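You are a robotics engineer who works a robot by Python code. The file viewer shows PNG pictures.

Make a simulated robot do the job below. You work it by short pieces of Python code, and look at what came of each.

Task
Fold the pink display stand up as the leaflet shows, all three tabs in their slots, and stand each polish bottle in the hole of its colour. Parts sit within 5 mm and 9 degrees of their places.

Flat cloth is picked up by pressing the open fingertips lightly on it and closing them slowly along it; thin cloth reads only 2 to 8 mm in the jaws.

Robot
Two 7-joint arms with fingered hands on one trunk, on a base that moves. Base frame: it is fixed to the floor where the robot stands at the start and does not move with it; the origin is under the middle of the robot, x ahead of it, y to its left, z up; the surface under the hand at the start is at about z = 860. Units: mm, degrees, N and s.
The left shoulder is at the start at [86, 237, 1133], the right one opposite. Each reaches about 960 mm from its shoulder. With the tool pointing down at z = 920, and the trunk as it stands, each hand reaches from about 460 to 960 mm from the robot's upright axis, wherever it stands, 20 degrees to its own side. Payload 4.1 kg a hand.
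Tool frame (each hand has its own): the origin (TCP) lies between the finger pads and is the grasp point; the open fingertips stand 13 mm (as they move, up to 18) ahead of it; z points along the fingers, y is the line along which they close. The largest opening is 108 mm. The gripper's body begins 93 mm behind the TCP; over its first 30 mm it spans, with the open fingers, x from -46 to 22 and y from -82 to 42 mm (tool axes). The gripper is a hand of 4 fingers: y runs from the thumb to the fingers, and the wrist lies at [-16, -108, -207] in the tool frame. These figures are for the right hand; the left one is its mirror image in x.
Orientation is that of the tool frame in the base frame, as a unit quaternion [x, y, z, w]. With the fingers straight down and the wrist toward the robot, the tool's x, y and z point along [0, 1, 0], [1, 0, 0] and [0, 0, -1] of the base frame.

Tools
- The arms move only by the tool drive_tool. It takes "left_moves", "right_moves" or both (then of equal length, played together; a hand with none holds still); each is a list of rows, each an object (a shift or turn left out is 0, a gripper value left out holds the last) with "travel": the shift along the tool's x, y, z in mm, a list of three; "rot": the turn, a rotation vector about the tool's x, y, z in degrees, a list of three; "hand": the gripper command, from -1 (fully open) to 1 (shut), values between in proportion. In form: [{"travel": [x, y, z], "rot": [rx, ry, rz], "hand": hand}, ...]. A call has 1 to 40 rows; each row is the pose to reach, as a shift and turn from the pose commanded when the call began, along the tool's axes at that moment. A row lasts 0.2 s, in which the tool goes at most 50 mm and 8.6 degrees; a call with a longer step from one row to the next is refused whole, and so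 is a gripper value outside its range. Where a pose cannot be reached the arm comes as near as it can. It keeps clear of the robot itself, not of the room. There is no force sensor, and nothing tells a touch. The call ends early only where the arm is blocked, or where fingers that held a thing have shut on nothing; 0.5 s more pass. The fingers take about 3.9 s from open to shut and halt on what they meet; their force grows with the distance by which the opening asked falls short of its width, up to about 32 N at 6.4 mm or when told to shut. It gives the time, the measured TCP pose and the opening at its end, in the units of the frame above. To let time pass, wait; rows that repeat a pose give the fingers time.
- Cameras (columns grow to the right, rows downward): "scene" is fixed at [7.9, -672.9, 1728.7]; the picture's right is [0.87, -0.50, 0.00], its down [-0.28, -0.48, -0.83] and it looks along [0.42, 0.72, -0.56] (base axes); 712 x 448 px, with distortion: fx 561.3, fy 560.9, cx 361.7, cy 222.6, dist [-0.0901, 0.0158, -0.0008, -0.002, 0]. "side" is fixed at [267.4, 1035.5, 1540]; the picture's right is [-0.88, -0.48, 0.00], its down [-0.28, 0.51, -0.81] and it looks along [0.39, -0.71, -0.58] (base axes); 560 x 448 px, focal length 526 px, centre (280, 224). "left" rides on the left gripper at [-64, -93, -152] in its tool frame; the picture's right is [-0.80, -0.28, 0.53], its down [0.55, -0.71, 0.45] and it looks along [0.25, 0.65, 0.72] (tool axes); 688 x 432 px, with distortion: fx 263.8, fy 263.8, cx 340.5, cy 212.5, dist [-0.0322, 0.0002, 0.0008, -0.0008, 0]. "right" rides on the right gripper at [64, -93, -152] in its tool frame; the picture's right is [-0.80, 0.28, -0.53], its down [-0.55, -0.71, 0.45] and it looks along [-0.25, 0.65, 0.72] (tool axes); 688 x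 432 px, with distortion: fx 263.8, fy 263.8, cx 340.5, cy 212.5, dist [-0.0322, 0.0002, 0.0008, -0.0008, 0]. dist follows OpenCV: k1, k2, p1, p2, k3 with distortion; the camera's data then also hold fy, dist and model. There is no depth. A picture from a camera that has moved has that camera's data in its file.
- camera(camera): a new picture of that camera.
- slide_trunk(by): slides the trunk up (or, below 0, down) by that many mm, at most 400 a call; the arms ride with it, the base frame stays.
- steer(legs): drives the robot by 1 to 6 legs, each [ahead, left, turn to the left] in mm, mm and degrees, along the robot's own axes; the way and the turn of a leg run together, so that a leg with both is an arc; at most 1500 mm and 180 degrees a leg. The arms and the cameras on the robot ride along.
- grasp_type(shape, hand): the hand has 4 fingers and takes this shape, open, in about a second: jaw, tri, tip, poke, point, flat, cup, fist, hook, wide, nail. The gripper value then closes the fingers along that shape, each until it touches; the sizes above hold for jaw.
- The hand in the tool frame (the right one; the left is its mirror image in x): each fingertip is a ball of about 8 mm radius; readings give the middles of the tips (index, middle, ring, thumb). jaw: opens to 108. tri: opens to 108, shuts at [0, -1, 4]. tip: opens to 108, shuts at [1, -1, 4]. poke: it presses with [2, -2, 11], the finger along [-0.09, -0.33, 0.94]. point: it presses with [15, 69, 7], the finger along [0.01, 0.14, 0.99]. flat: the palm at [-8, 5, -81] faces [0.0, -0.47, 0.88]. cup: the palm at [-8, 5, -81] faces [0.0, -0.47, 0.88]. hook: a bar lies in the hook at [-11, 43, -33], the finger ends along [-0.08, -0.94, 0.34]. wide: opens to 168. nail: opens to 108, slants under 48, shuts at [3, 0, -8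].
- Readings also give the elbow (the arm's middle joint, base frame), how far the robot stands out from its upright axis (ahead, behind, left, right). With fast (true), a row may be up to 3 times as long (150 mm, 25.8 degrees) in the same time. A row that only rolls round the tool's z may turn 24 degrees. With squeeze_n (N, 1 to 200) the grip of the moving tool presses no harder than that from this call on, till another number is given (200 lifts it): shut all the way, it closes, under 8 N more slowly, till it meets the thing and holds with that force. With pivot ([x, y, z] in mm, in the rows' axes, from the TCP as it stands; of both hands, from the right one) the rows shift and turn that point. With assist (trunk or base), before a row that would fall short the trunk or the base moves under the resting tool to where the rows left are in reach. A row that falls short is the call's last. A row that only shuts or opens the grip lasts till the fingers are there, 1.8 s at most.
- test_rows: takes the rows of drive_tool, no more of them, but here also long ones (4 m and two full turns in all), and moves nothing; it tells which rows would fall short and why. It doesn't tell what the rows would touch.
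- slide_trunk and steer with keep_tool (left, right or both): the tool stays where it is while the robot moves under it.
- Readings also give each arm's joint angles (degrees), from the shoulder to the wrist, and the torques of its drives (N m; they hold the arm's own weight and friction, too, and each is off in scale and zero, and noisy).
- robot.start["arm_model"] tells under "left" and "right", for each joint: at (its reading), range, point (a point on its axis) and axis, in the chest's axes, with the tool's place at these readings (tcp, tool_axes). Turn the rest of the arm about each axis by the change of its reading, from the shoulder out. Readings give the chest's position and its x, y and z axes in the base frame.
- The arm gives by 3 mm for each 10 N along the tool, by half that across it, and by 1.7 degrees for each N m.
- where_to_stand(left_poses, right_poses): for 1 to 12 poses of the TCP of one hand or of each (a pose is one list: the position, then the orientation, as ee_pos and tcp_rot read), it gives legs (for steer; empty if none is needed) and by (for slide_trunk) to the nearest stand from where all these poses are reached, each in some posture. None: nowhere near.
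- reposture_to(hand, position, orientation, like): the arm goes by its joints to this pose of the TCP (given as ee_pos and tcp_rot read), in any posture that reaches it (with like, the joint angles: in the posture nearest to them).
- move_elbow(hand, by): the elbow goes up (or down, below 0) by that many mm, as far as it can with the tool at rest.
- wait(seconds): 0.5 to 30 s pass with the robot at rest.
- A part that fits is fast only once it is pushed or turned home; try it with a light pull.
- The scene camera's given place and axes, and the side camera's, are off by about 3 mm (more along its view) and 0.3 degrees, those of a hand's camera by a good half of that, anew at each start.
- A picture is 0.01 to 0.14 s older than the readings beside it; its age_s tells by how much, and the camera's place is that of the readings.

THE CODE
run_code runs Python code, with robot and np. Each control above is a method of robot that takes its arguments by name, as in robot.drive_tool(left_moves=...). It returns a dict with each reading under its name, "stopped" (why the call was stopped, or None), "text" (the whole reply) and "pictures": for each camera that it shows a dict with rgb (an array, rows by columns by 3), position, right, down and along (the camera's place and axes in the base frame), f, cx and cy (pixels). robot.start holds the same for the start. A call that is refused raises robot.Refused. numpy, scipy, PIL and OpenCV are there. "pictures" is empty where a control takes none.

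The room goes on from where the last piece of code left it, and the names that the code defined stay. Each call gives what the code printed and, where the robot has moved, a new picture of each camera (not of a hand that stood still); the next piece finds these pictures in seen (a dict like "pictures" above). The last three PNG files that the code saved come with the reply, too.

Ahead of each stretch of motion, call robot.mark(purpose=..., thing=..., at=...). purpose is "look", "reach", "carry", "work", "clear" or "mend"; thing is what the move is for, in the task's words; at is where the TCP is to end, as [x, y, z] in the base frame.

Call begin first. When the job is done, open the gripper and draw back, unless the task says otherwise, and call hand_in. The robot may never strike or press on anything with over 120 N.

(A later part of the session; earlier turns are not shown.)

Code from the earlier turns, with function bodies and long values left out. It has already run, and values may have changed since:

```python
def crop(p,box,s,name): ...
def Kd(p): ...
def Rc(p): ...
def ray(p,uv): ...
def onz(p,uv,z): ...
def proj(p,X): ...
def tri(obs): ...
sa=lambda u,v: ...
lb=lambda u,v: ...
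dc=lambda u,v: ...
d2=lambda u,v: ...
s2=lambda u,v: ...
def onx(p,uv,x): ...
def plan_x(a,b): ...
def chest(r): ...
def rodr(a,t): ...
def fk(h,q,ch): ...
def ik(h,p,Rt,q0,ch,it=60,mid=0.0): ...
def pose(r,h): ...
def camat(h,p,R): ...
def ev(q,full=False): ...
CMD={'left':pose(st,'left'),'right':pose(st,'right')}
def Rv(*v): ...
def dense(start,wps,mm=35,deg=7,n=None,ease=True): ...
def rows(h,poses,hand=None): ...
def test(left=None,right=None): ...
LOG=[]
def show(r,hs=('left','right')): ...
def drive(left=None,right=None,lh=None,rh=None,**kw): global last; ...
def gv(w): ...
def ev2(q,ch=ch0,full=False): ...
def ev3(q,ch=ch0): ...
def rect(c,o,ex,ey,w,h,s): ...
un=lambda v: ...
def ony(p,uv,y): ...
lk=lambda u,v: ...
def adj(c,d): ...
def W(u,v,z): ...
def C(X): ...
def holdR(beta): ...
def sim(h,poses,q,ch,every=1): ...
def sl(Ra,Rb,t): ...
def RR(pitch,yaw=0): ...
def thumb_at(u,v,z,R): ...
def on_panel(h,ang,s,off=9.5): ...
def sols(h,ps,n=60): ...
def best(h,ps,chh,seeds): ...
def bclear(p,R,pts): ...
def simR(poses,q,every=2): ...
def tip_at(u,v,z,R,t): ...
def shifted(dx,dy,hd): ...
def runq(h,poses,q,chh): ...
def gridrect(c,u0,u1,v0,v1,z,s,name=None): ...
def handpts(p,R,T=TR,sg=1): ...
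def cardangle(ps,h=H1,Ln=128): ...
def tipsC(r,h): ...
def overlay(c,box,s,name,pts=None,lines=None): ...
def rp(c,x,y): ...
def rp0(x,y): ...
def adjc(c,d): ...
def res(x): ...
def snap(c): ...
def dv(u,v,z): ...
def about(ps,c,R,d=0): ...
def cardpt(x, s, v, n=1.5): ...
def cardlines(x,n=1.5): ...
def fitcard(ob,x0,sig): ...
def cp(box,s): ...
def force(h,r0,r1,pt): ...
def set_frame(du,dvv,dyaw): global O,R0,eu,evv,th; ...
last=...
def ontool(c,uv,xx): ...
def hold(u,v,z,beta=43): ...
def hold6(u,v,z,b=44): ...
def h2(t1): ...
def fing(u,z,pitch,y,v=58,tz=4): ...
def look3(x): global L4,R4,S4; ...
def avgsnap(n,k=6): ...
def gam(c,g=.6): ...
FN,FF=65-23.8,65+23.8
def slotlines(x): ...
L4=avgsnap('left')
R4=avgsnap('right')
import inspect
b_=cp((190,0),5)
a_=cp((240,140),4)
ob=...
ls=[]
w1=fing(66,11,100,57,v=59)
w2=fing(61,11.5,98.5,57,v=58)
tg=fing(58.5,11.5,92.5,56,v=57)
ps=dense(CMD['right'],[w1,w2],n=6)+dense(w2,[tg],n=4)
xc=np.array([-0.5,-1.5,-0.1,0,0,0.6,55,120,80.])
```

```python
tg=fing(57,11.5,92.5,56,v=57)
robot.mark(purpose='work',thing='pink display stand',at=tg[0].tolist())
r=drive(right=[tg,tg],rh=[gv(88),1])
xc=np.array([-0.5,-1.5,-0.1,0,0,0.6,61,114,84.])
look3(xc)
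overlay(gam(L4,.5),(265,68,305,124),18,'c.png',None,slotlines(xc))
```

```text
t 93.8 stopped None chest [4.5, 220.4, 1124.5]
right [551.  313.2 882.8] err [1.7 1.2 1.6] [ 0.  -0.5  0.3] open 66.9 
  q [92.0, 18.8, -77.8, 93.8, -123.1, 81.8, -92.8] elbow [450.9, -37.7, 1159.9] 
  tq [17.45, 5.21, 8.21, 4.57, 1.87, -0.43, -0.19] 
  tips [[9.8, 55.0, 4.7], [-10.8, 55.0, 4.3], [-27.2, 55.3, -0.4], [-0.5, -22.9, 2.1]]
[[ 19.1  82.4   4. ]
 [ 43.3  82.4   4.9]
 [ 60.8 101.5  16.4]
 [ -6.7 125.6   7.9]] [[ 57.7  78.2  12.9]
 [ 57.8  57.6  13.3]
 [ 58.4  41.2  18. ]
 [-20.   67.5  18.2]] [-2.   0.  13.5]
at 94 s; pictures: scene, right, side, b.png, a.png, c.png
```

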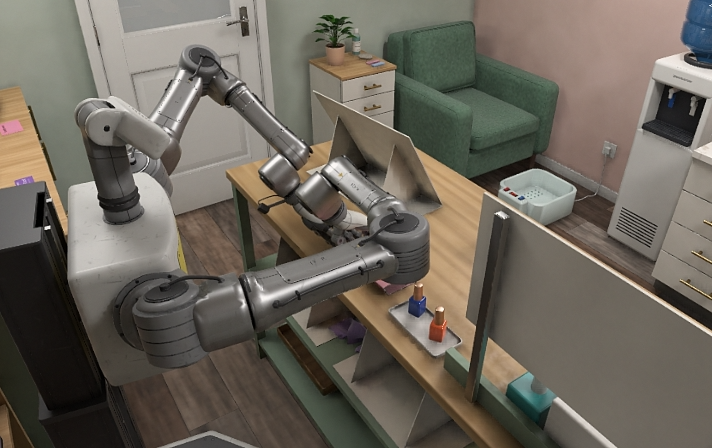

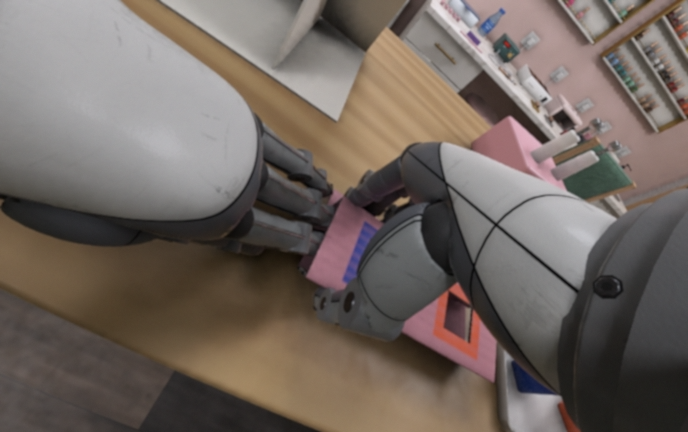

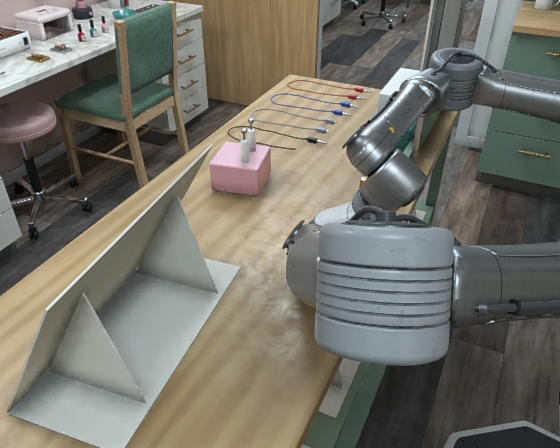

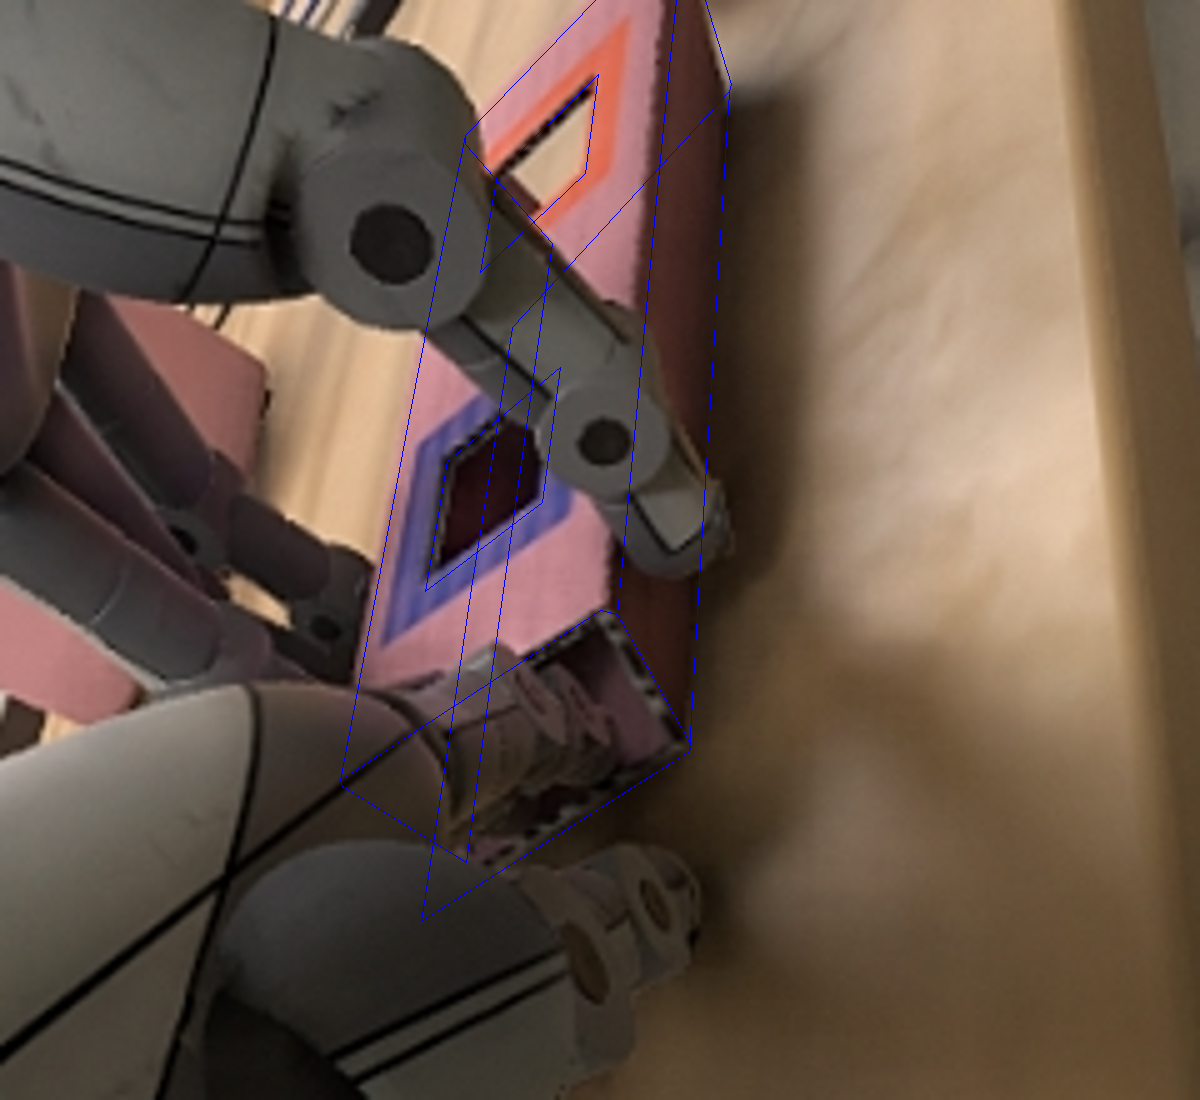

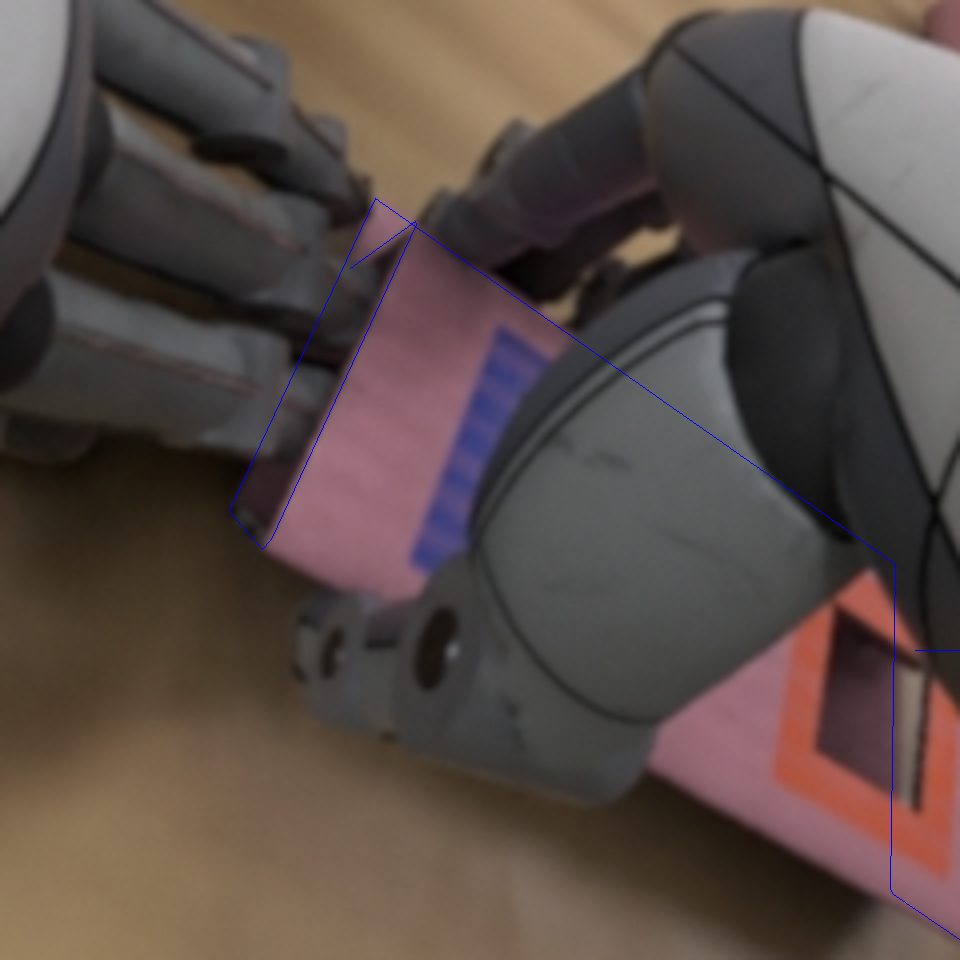

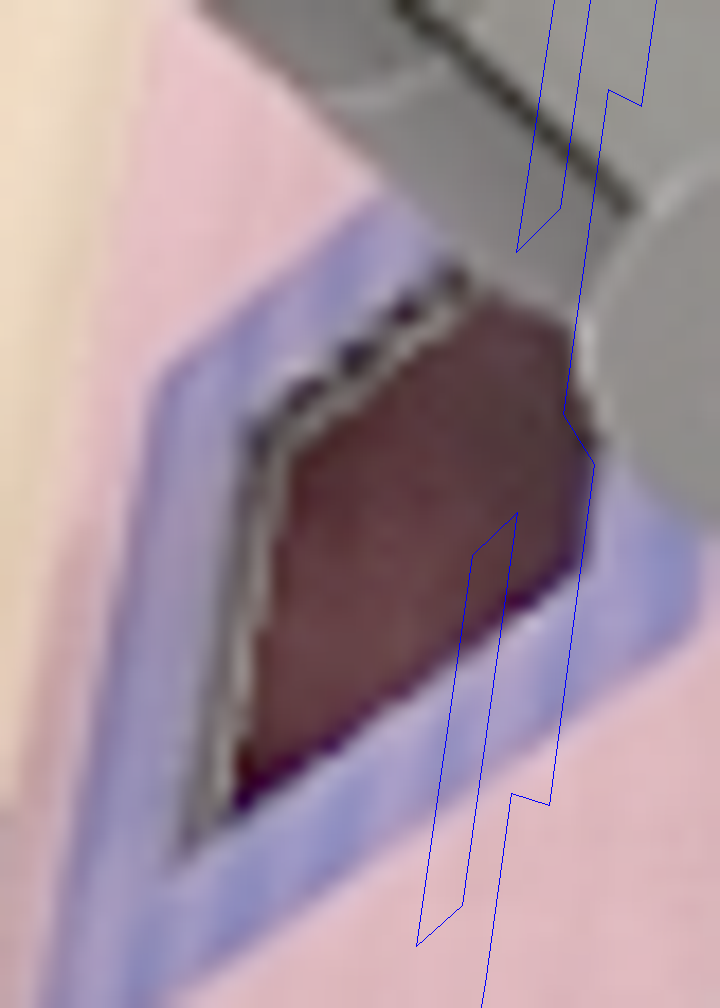

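```python
tg=fing(69,12.3,95,55,v=57)
robot.mark(purpose='work',thing='pink display stand',at=tg[0].tolist())
r=drive(right=dense(CMD['right'],[tg],n=6))
xc=np.array([-0.5,-1.5,-0.1,0,0,0.6,80,97.5,92.])
look3(xc)
overlay(gam(L4,.5),(250,0,340,150),7,'c.png',None,slotlines(xc))
```

```text
t 95.6 stopped None chest [3.1, 219.8, 1125.1]
right [562.1 314.4 886.2] err [-0.6  1.6  1.8] [0.2 0.  0.3] open 63.6 
  q [91.8, 18.7, -76.9, 89.5, -119.6, 80.4, -97.5] elbow [450.1, -35.4, 1156.6] 
  tq [19.36, 9.96, 7.98, 0.81, -0.66, -0.33, -0.03] 
  tips [[9.1, 51.1, 5.6], [-9.5, 49.8, 4.2], [-28.0, 51.0, 0.2], [-2.3, -25.3, 1.7]]
[[ 20.3  82.2   3.6]
 [ 46.3  82.7   5.1]
 [ 60.8 101.6  15.8]
 [ -6.8 125.5   7.8]] [[ 64.5  78.1  12.9]
 [ 63.4  59.5  14.3]
 [ 65.1  41.   18.2]
 [-11.2  66.2  23.4]] [-0.9 -2.3 13. ]
at 96 s; pictures: scene, right, side, b.png, a.png, c.png
```

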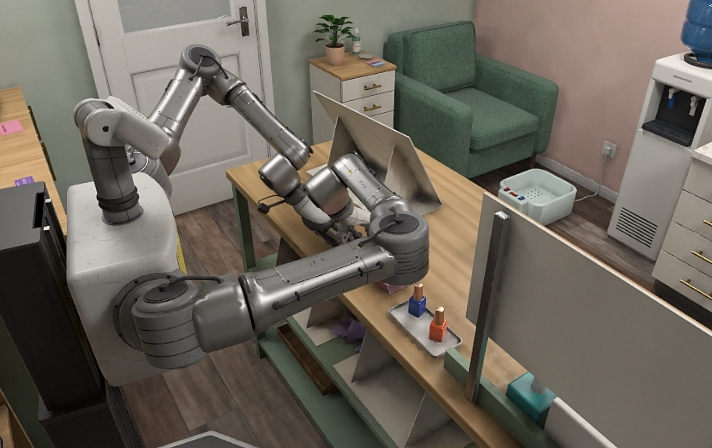

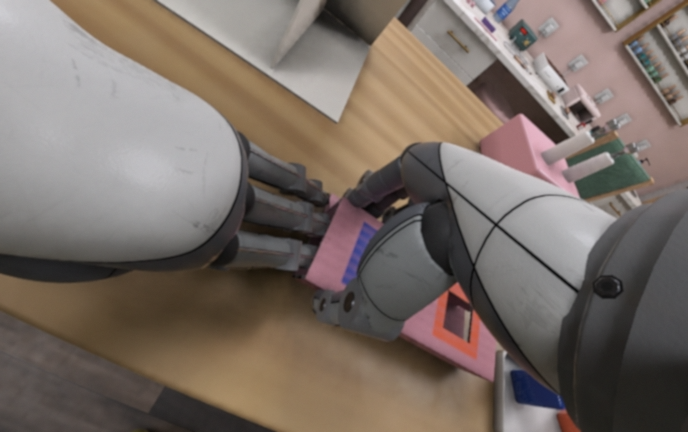

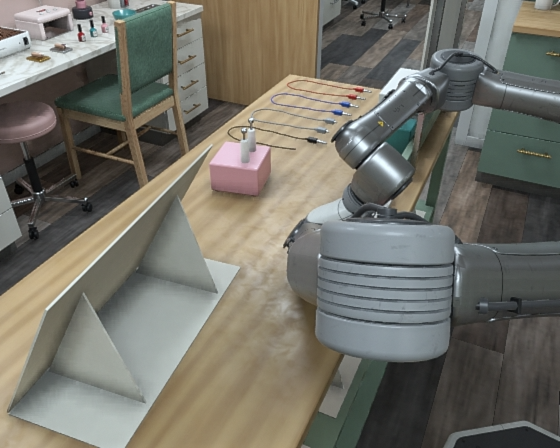

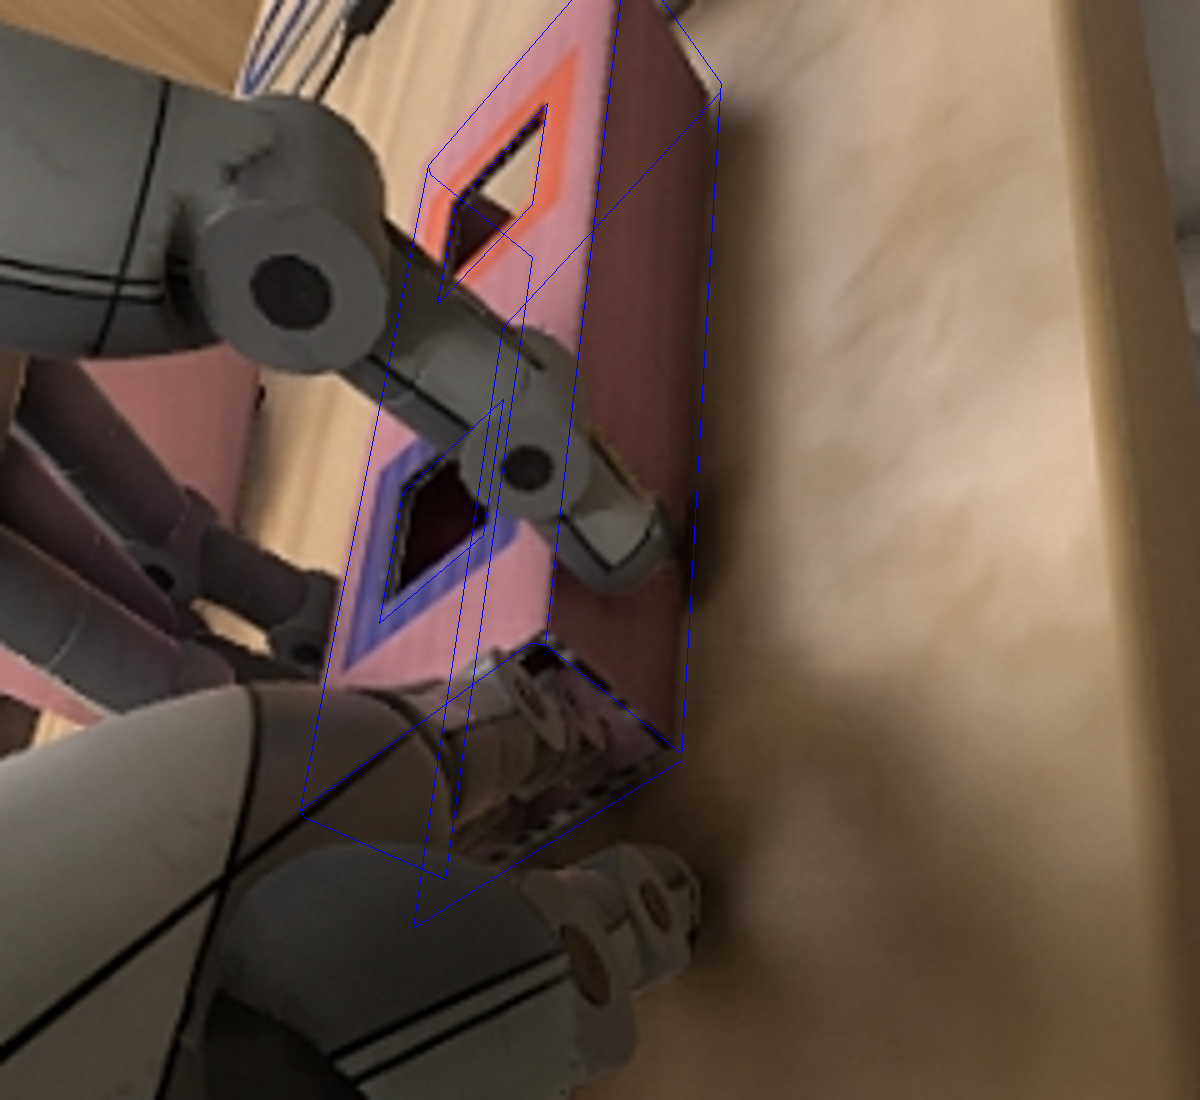

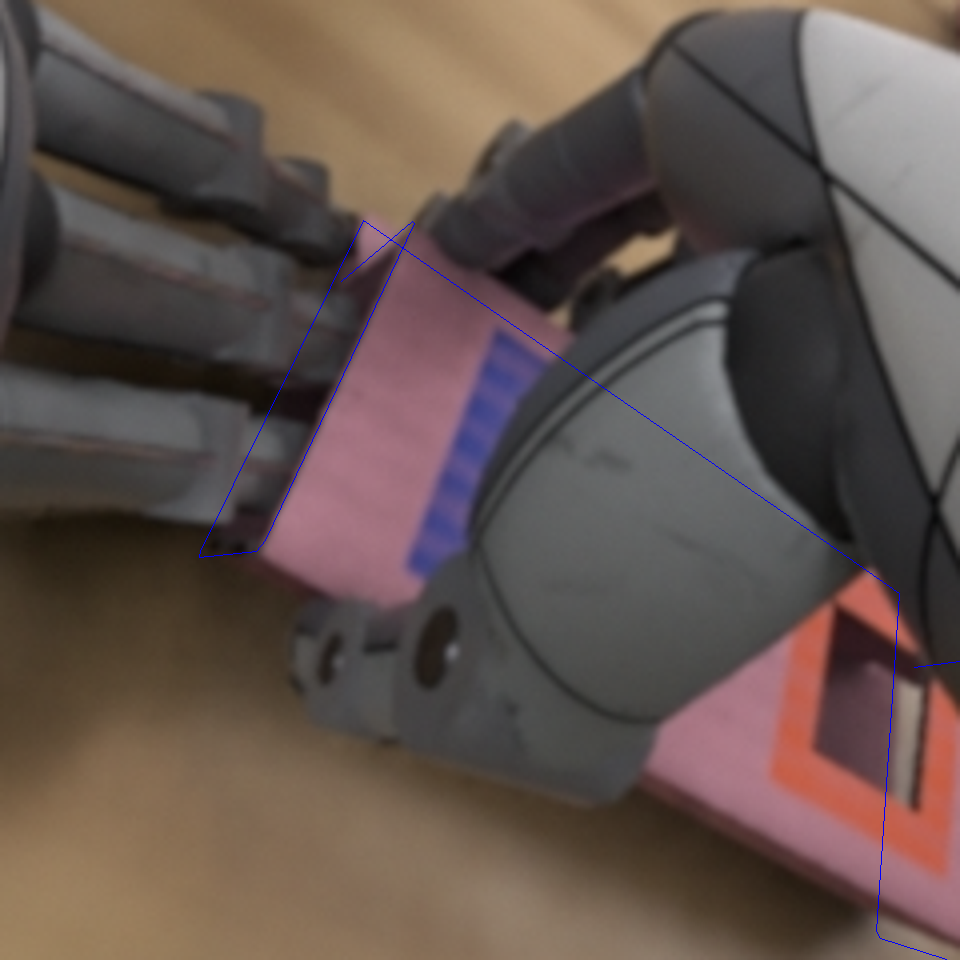

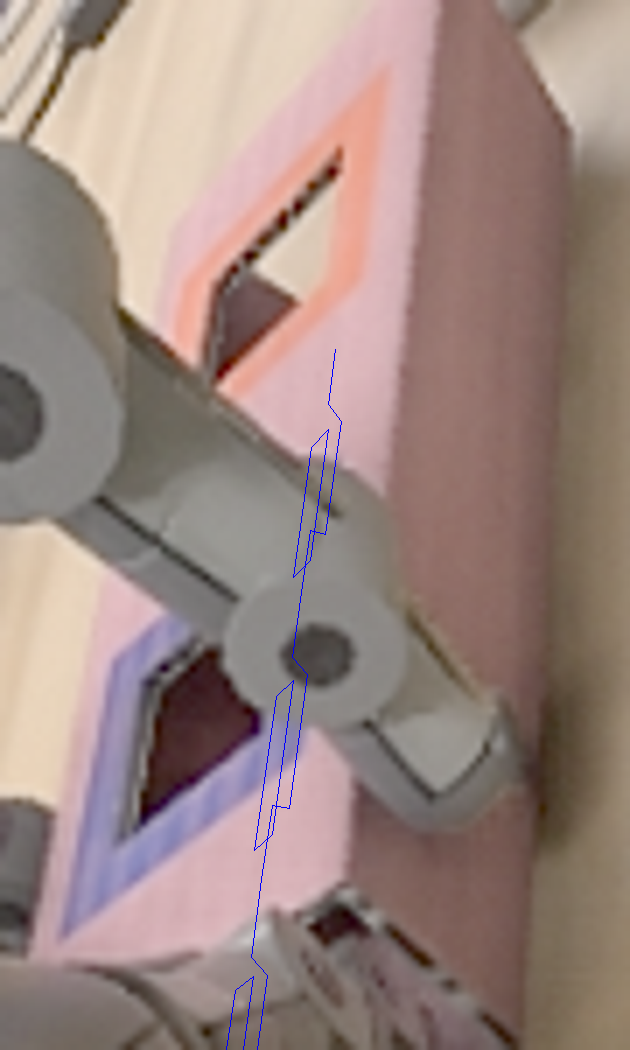

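```python
ob=[(L4,(FN,-65.8,-1.5),b_(581,43)),(L4,(FF,-65.8,-1.5),b_(430,205)),(L4,(FN,-18.2,-1.5),b_(559,200)),(L4,(FF,65.8,-1.5),b_(342,675)),(L4,(FF,18.2,-1.5),b_(381,470)),(L4,(FN,65.8,-1.5),b_(515,540)),
(L4,(98.3,-90,-1.5),b_(425,165)),(L4,(32.01,90,-1.5),b_(541,635)),(L4,(0.01,90,-1.5),b_(675,750)),(L4,(0.01,-90,-1.5),b_(709,95)),
(R4,(FF,65.8,-1.5),a_(497,328)),(R4,(FN,65.8,-1.5),a_(405,566)),(R4,(32.01,90,-1.5),a_(261,553)),(R4,(FN,-18.2,-1.5),a_(769,777)),(R4,(FN,-65.8,-1.5),a_(947,880)),(R4,(-84.5,90,1.5),a_(367,213))]
xc=fitcard(ob,[0,0,0,0,0,0,80,98,102],np.array([3,3,1,1,1,2,10,10,1]))
for s in(-66.4,32,98.3,128,131):print(s,cardpt(xc,s,60,0),cardpt(xc,s,-60,0))
ls=[]
for t in (80,90,100,110):
    x=xc.copy();x[8]=t;ls.append([cardpt(x,s,-90,1.5) for s in(98.31,128)])
overlay(gam(L4,.5),(270,25,305,65),24,'a.png',None,ls)
overlay(gam(R4,.5),(425,275,490,365),11,'b.png',None,slotlines(xc))
```

```text
[1.3, -1.2, 0.2, 0.1, 0.6, 1.3, 74.6, 100.4, 102.0] res [-0.9, 1.5, 0.5, -0.6, -0.5, 0.3, 0.4, -0.5, -0.2, 1.7, -0.4, 0.6, -0.8, -0.5, -0.7, 0.4, 0.3, 1.0, 0.5, -0.5, 0.6, 1.6, 1.0, 1.2, -0.6, -0.4, 1.5, 1.4, -0.9, -0.2, -0.5, -0.8]
-66.4 [66.3 60.3 -1.9] [ 69.  -59.7  -2.1]
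32 [-8.3 58.5 29.8] [ -5.5 -61.5  29.6]
98.3 [57.8 60.  34.9] [ 60.6 -60.   34.6]
128 [53.9 60.   5.4] [ 56.6 -60.    5.2]
131 [53.5 60.   2.5] [ 56.2 -60.    2.2]
at 96 s; pictures: a.png, b.png
```

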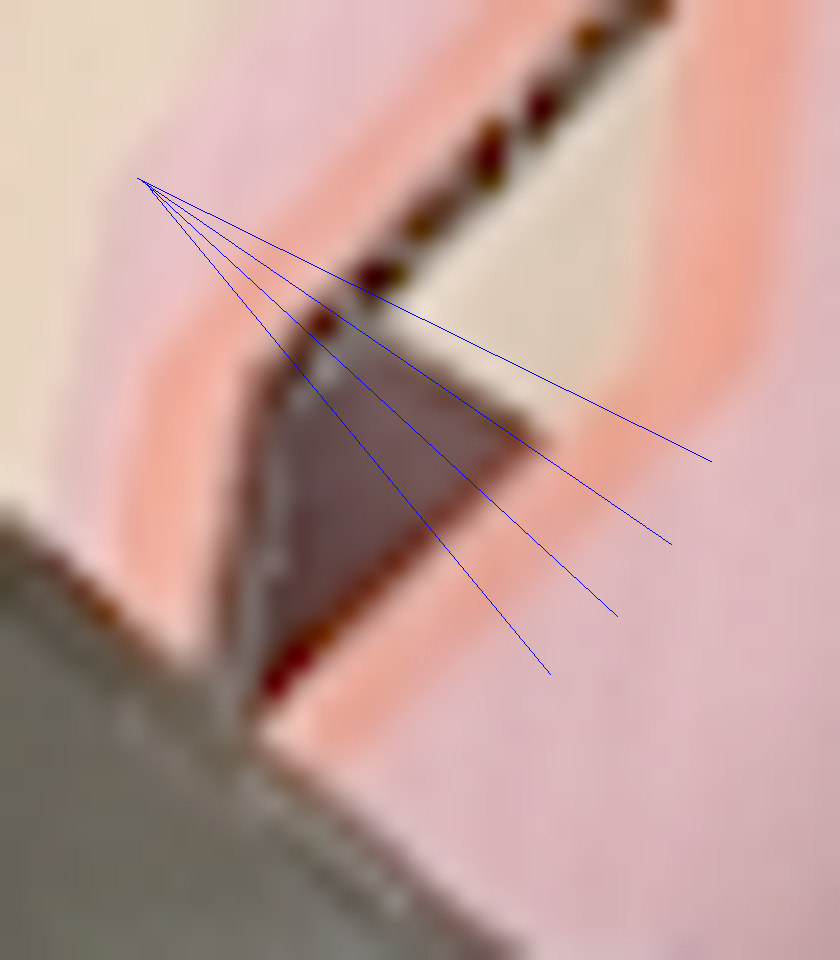

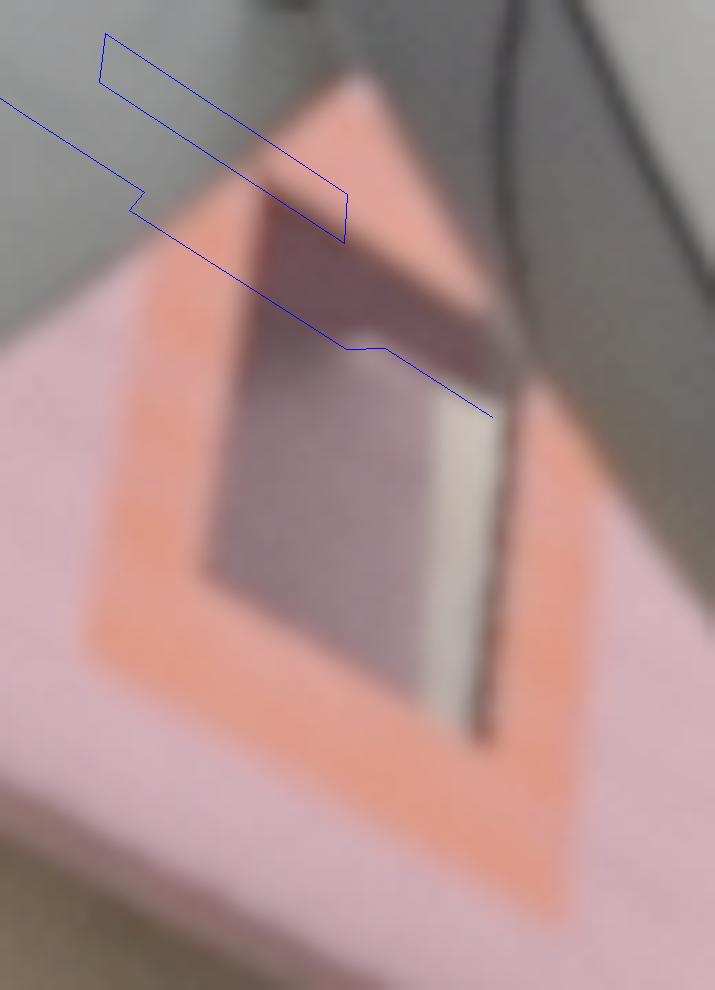

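```python
tg=fing(80.5,10.5,96.7,55,v=57)
robot.mark(purpose='work',thing='pink display stand',at=tg[0].tolist())
r=drive(right=dense(CMD['right'],[tg],n=6))
xc=np.array([1.3,-1.2,0.2,0,0.5,1.3,94,84,102.])
look3(xc)
overlay(gam(R4,.5),(425,275,490,365),11,'c.png',None,slotlines(xc))
```

```text
t 97.3 stopped None chest [2.9, 219.6, 1125.1]
right [571.8 314.6 886.8] err [-2.6  1.1  2.6] [0.1 0.1 0.4] open 62.0 
  q [91.6, 18.2, -76.4, 85.9, -117.6, 79.6, -101.0] elbow [453.0, -35.2, 1153.3] 
  tq [19.13, 11.93, 6.76, -1.39, -2.3, -0.49, 0.08] 
  tips [[9.6, 50.8, 6.0], [-9.1, 47.9, 3.6], [-26.9, 49.5, -0.1], [-2.6, -26.6, 2.1]]
[[ 22.7  81.7   3.6]
 [ 49.1  84.7   6. ]
 [ 63.5 103.   15.6]
 [ -3.9 125.3   7.8]] [[73.5 78.3 11.5]
 [71.  59.6 14.2]
 [73.2 41.8 17.7]
 [-2.8 65.5 24.6]] [ 5.7 -4.  10.8]
at 97 s; pictures: scene, right, side, b.png, a.png, c.png
```

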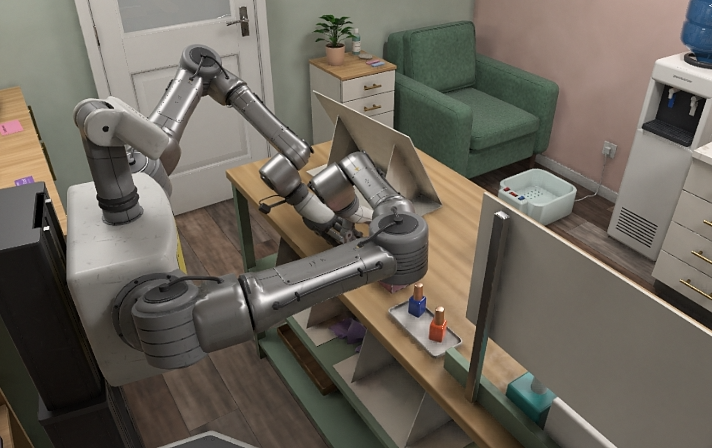

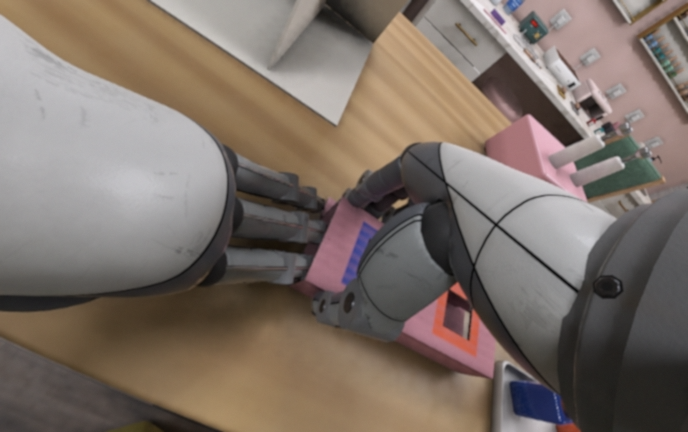

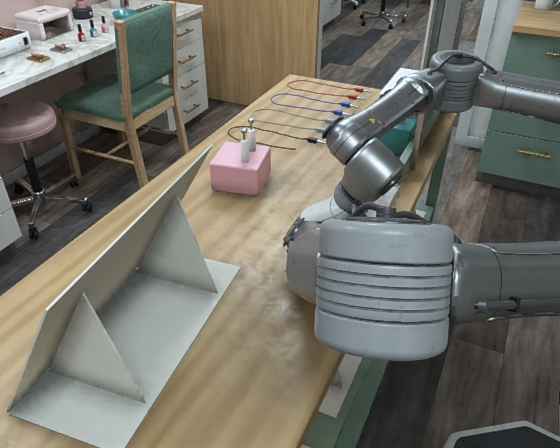

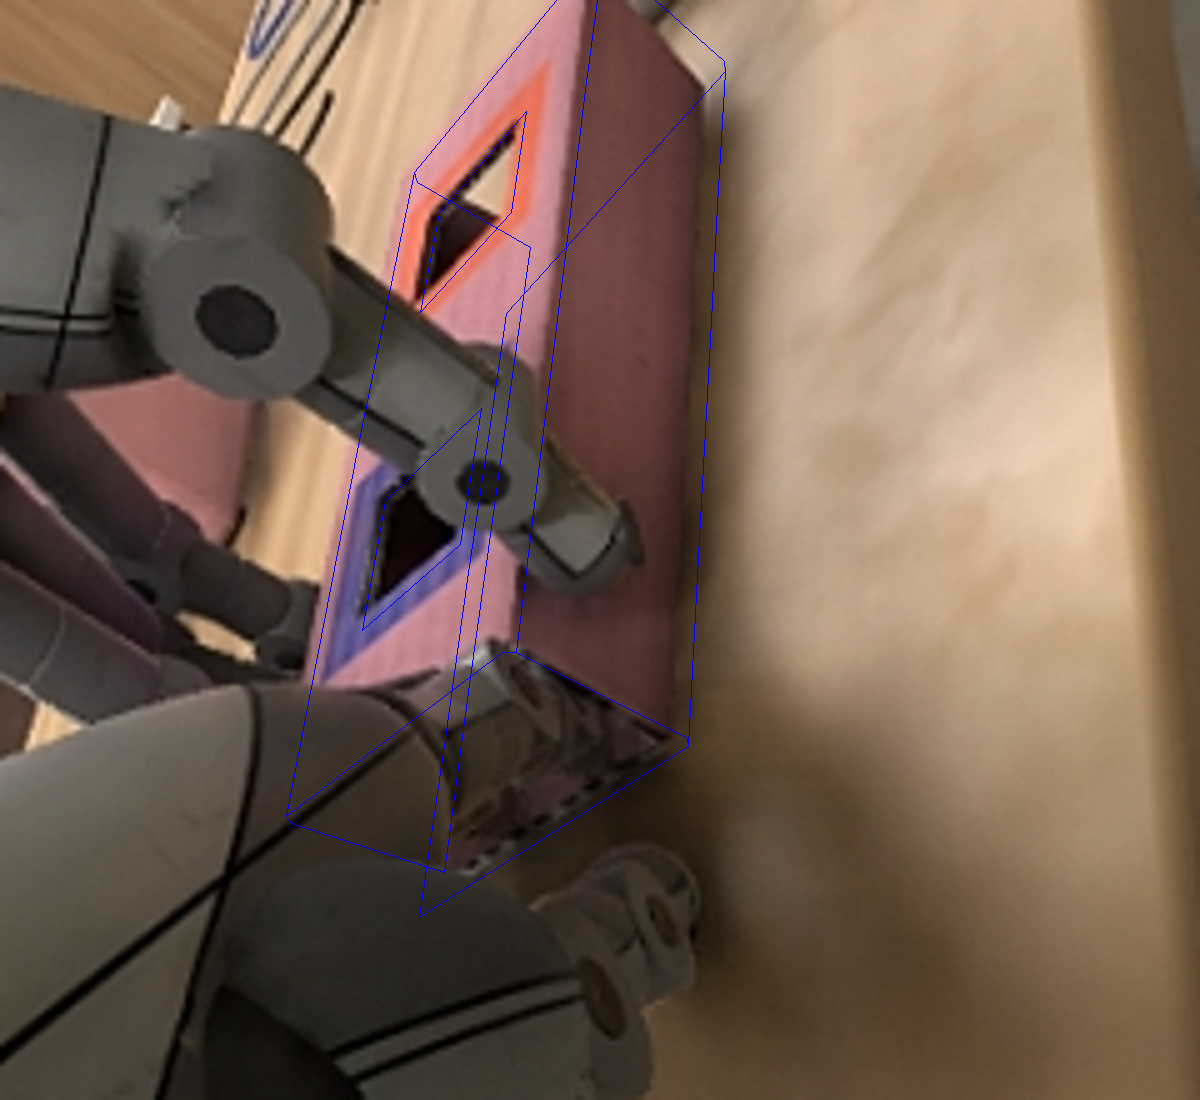

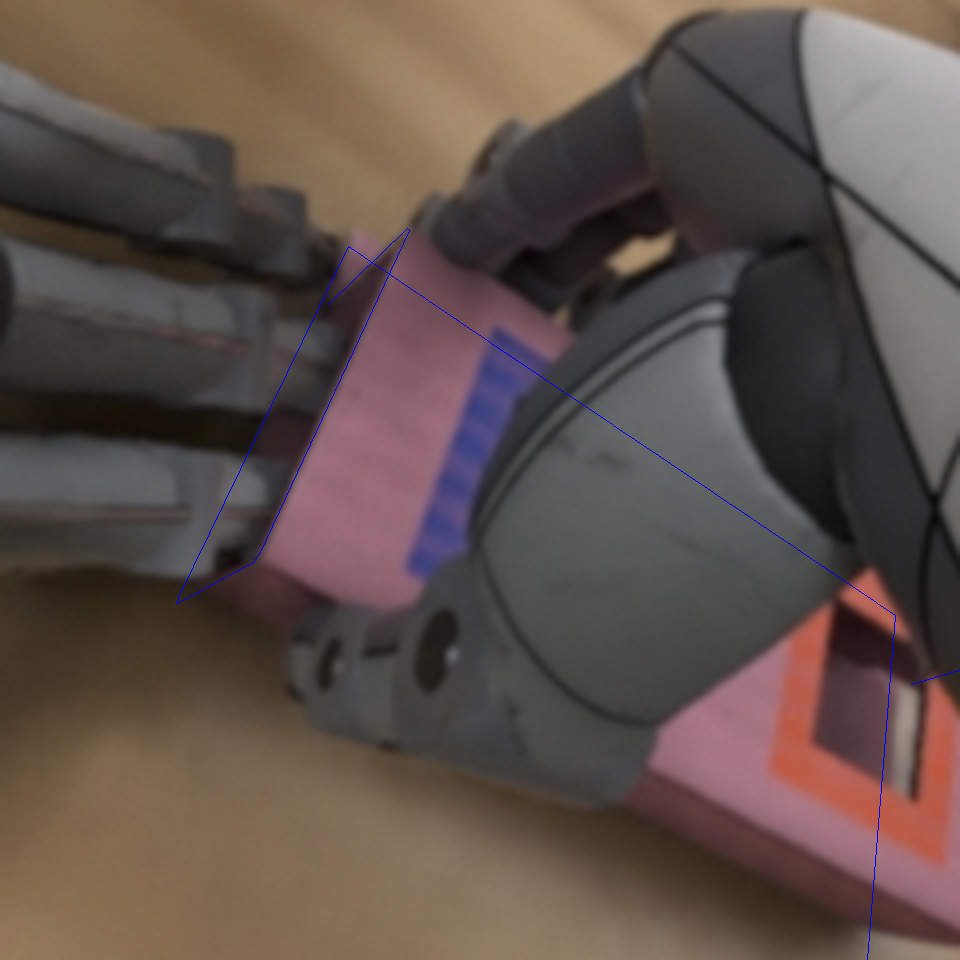

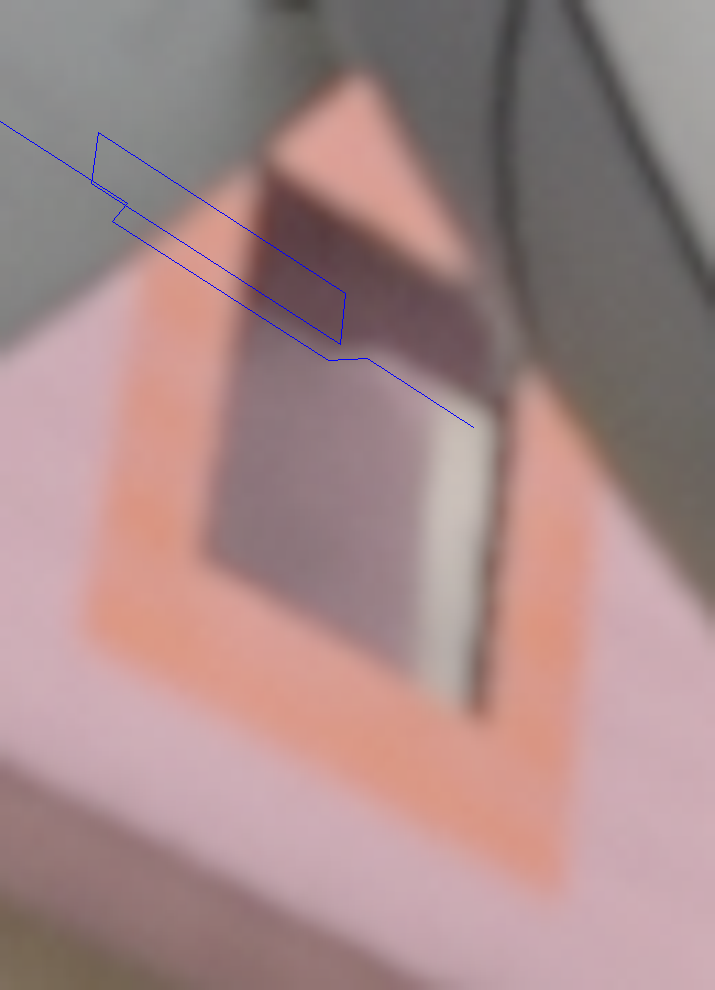

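```python
ob=[(L4,(FN,-65.8,-1.5),b_(550,59)),(L4,(FF,-65.8,-1.5),b_(410,213)),(L4,(FN,-18.2,-1.5),b_(527,215)),(L4,(FF,65.8,-1.5),b_(322,684)),(L4,(FF,18.2,-1.5),b_(359,480)),(L4,(FN,65.8,-1.5),b_(480,556)),
(L4,(98.3,-90,-1.5),b_(408,172)),(L4,(32.01,90,-1.5),b_(506,648)),(L4,(0.01,90,-1.5),b_(670,737)),(L4,(0.01,-90,-1.5),b_(704,92)),
(R4,(FF,65.8,-1.5),a_(496,325)),(R4,(FN,65.8,-1.5),a_(404,567)),(R4,(32.01,90,-1.5),a_(258,558)),(R4,(FN,-18.2,-1.5),a_(768,768)),(R4,(FN,-65.8,-1.5),a_(945,870)),(R4,(-84.5,90,1.5),a_(355,228))]
xc=fitcard(ob,[3,0,0,0,0,0,90,88,105],np.array([3,3,2,1,2,2,10,10,1]))
for s in(-66.4,0,32,98.3,128,131):print(s,cardpt(xc,s,60,0),cardpt(xc,s,-60,0))
ls=[]
for t in (90,100,110):
    x=xc.copy();x[8]=t;ls.append([cardpt(x,s,-90,1.5) for s in(98.31,128)])
overlay(gam(L4,.5),(265,25,300,65),24,'a.png',None,ls)
overlay(gam(R4,.5),(425,275,490,365),11,'b.png',None,slotlines(xc))
crop(gam(L4,.45),(260,115,345,195),12,'c.png')
```

```text
[6.2, -0.8, 0.3, 0.2, 1.0, 2.2, 86.1, 89.2, 105.0] res [-0.4, 1.1, 0.0, 0.3, -0.0, 0.1, -0.3, -0.2, -0.4, 2.0, 0.2, -0.1, -1.7, 0.5, -0.7, 0.2, 0.3, 2.2, 0.3, -1.6, 0.5, 2.1, 1.0, 1.2, 0.2, -0.8, 1.2, 2.0, -1.3, -0.3, -0.3, -0.5]
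-66.4 [70.2 61.7 -2.2] [ 74.9 -58.2  -2.5]
0 [ 3.9 59.1 -1. ] [  8.5 -60.8  -1.4]
32 [ 2.3 59.  30.9] [  6.9 -60.9  30.6]
98.3 [68.4 61.5 35.2] [ 73.  -58.4  34.8]
128 [62.6 61.4  6. ] [ 67.2 -58.5   5.7]
131 [62.  61.4  3.1] [ 66.6 -58.6   2.7]
at 97 s; pictures: a.png, b.png, c.png
```

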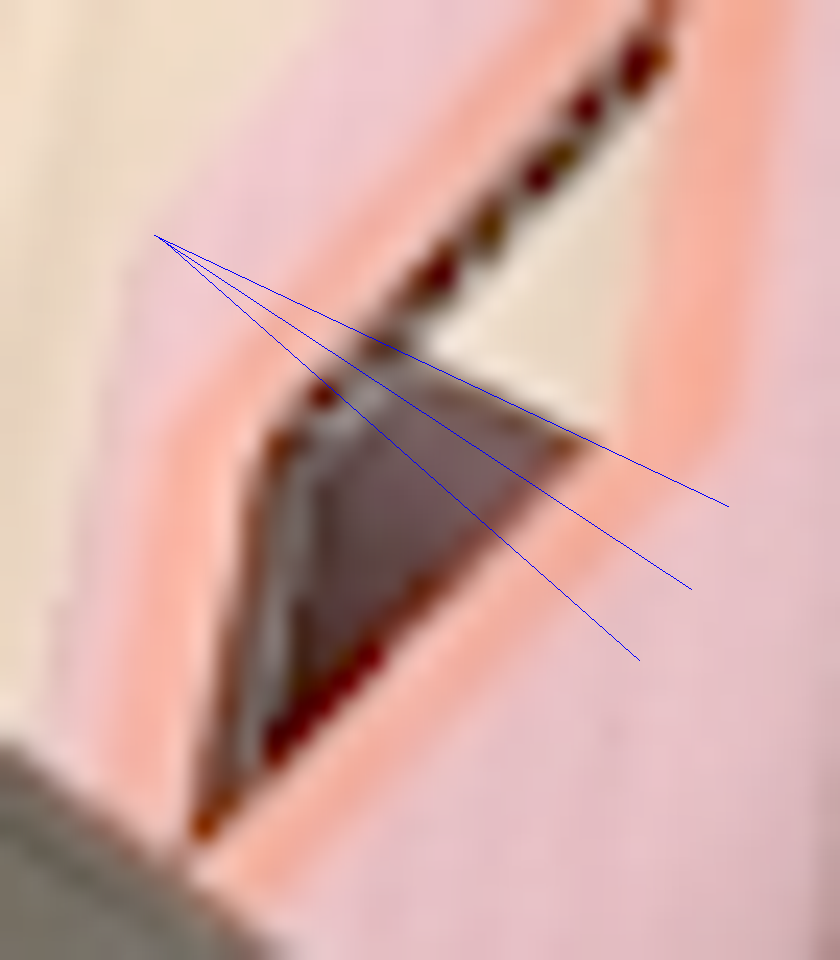

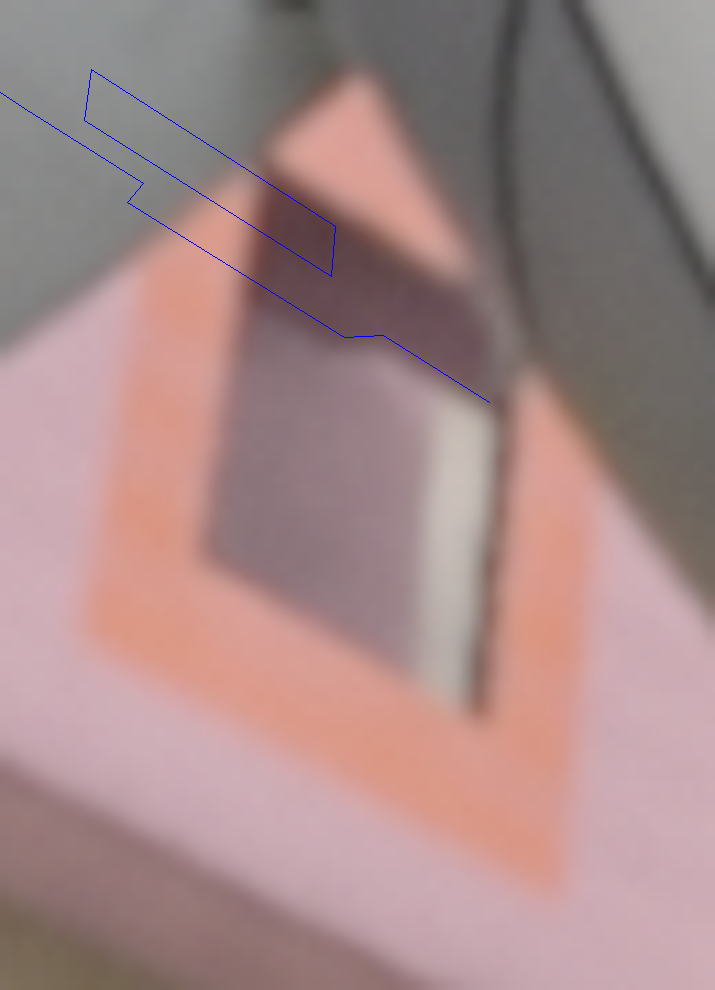

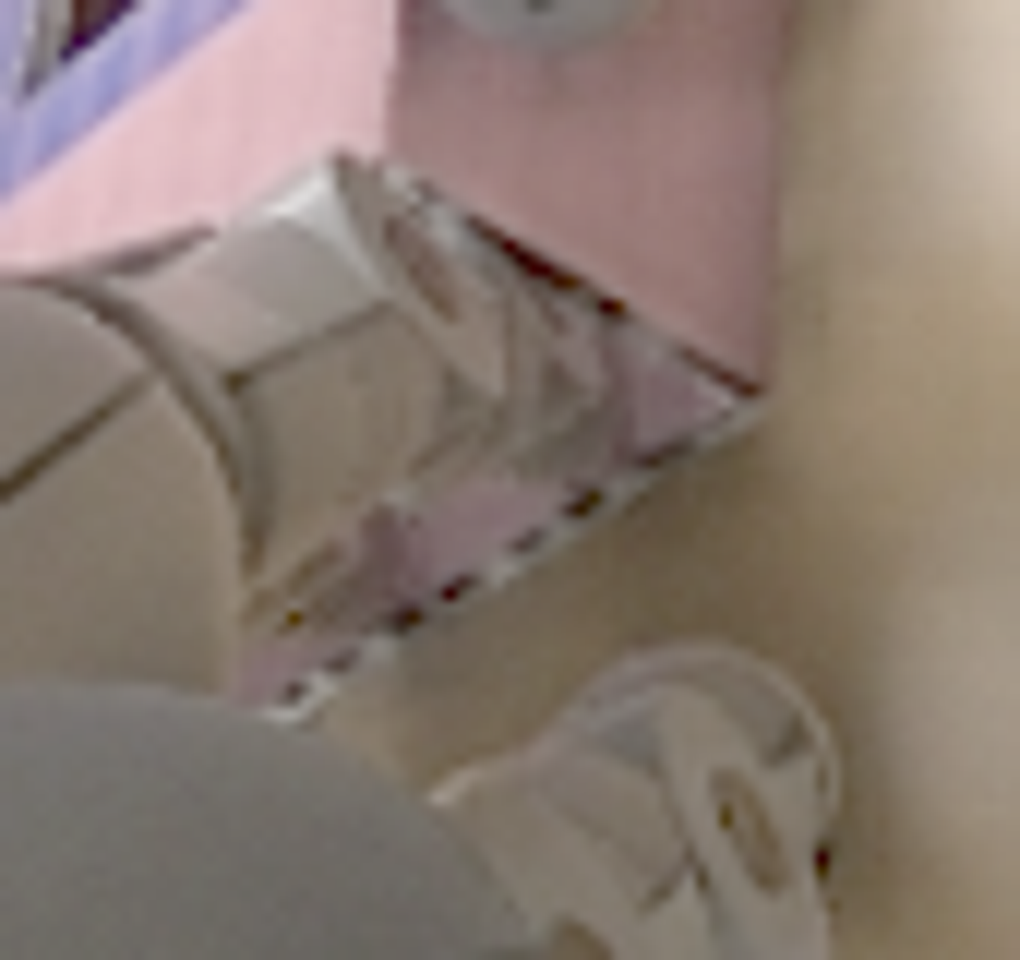

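```python
tg=fing(81,8.8,98.7,55,v=57.5)
robot.mark(purpose='work',thing='pink display stand',at=tg[0].tolist())
r=drive(right=dense(CMD['right'],[tg],n=4),rh=[gv(68)]*4)
xc[8]=95
look3(xc)
overlay(gam(R4,.5),(425,275,490,365),11,'c.png',None,slotlines(xc))
```

```text
t 98.6 stopped None chest [4.5, 220.9, 1124.6]
right [576.2 314.6 884.4] err [0.9 0.6 0. ] [ 0.2 -0.  -0.1] open 74.6 
  q [91.2, 18.0, -76.1, 84.0, -116.1, 79.5, -102.7] elbow [453.5, -33.3, 1154.5] 
  tq [21.02, 9.21, 8.69, 1.9, -0.06, -0.37, -0.05] 
  tips [[9.4, 48.5, 3.9], [-9.8, 50.9, 4.1], [-28.2, 50.5, 0.3], [-3.9, -38.1, 2.4]]
[[ 21.6  79.5   4.8]
 [ 47.1  81.3   5.3]
 [ 63.8 100.9  16.5]
 [ -3.5 123.4   8.5]] [[75.6 77.4 10. ]
 [77.9 58.2  9.3]
 [78.  39.8 13.1]
 [-9.8 64.2 24.5]] [ 3.7 -2.3 13. ]
at 99 s; pictures: scene, right, side, b.png, a.png, c.png
```

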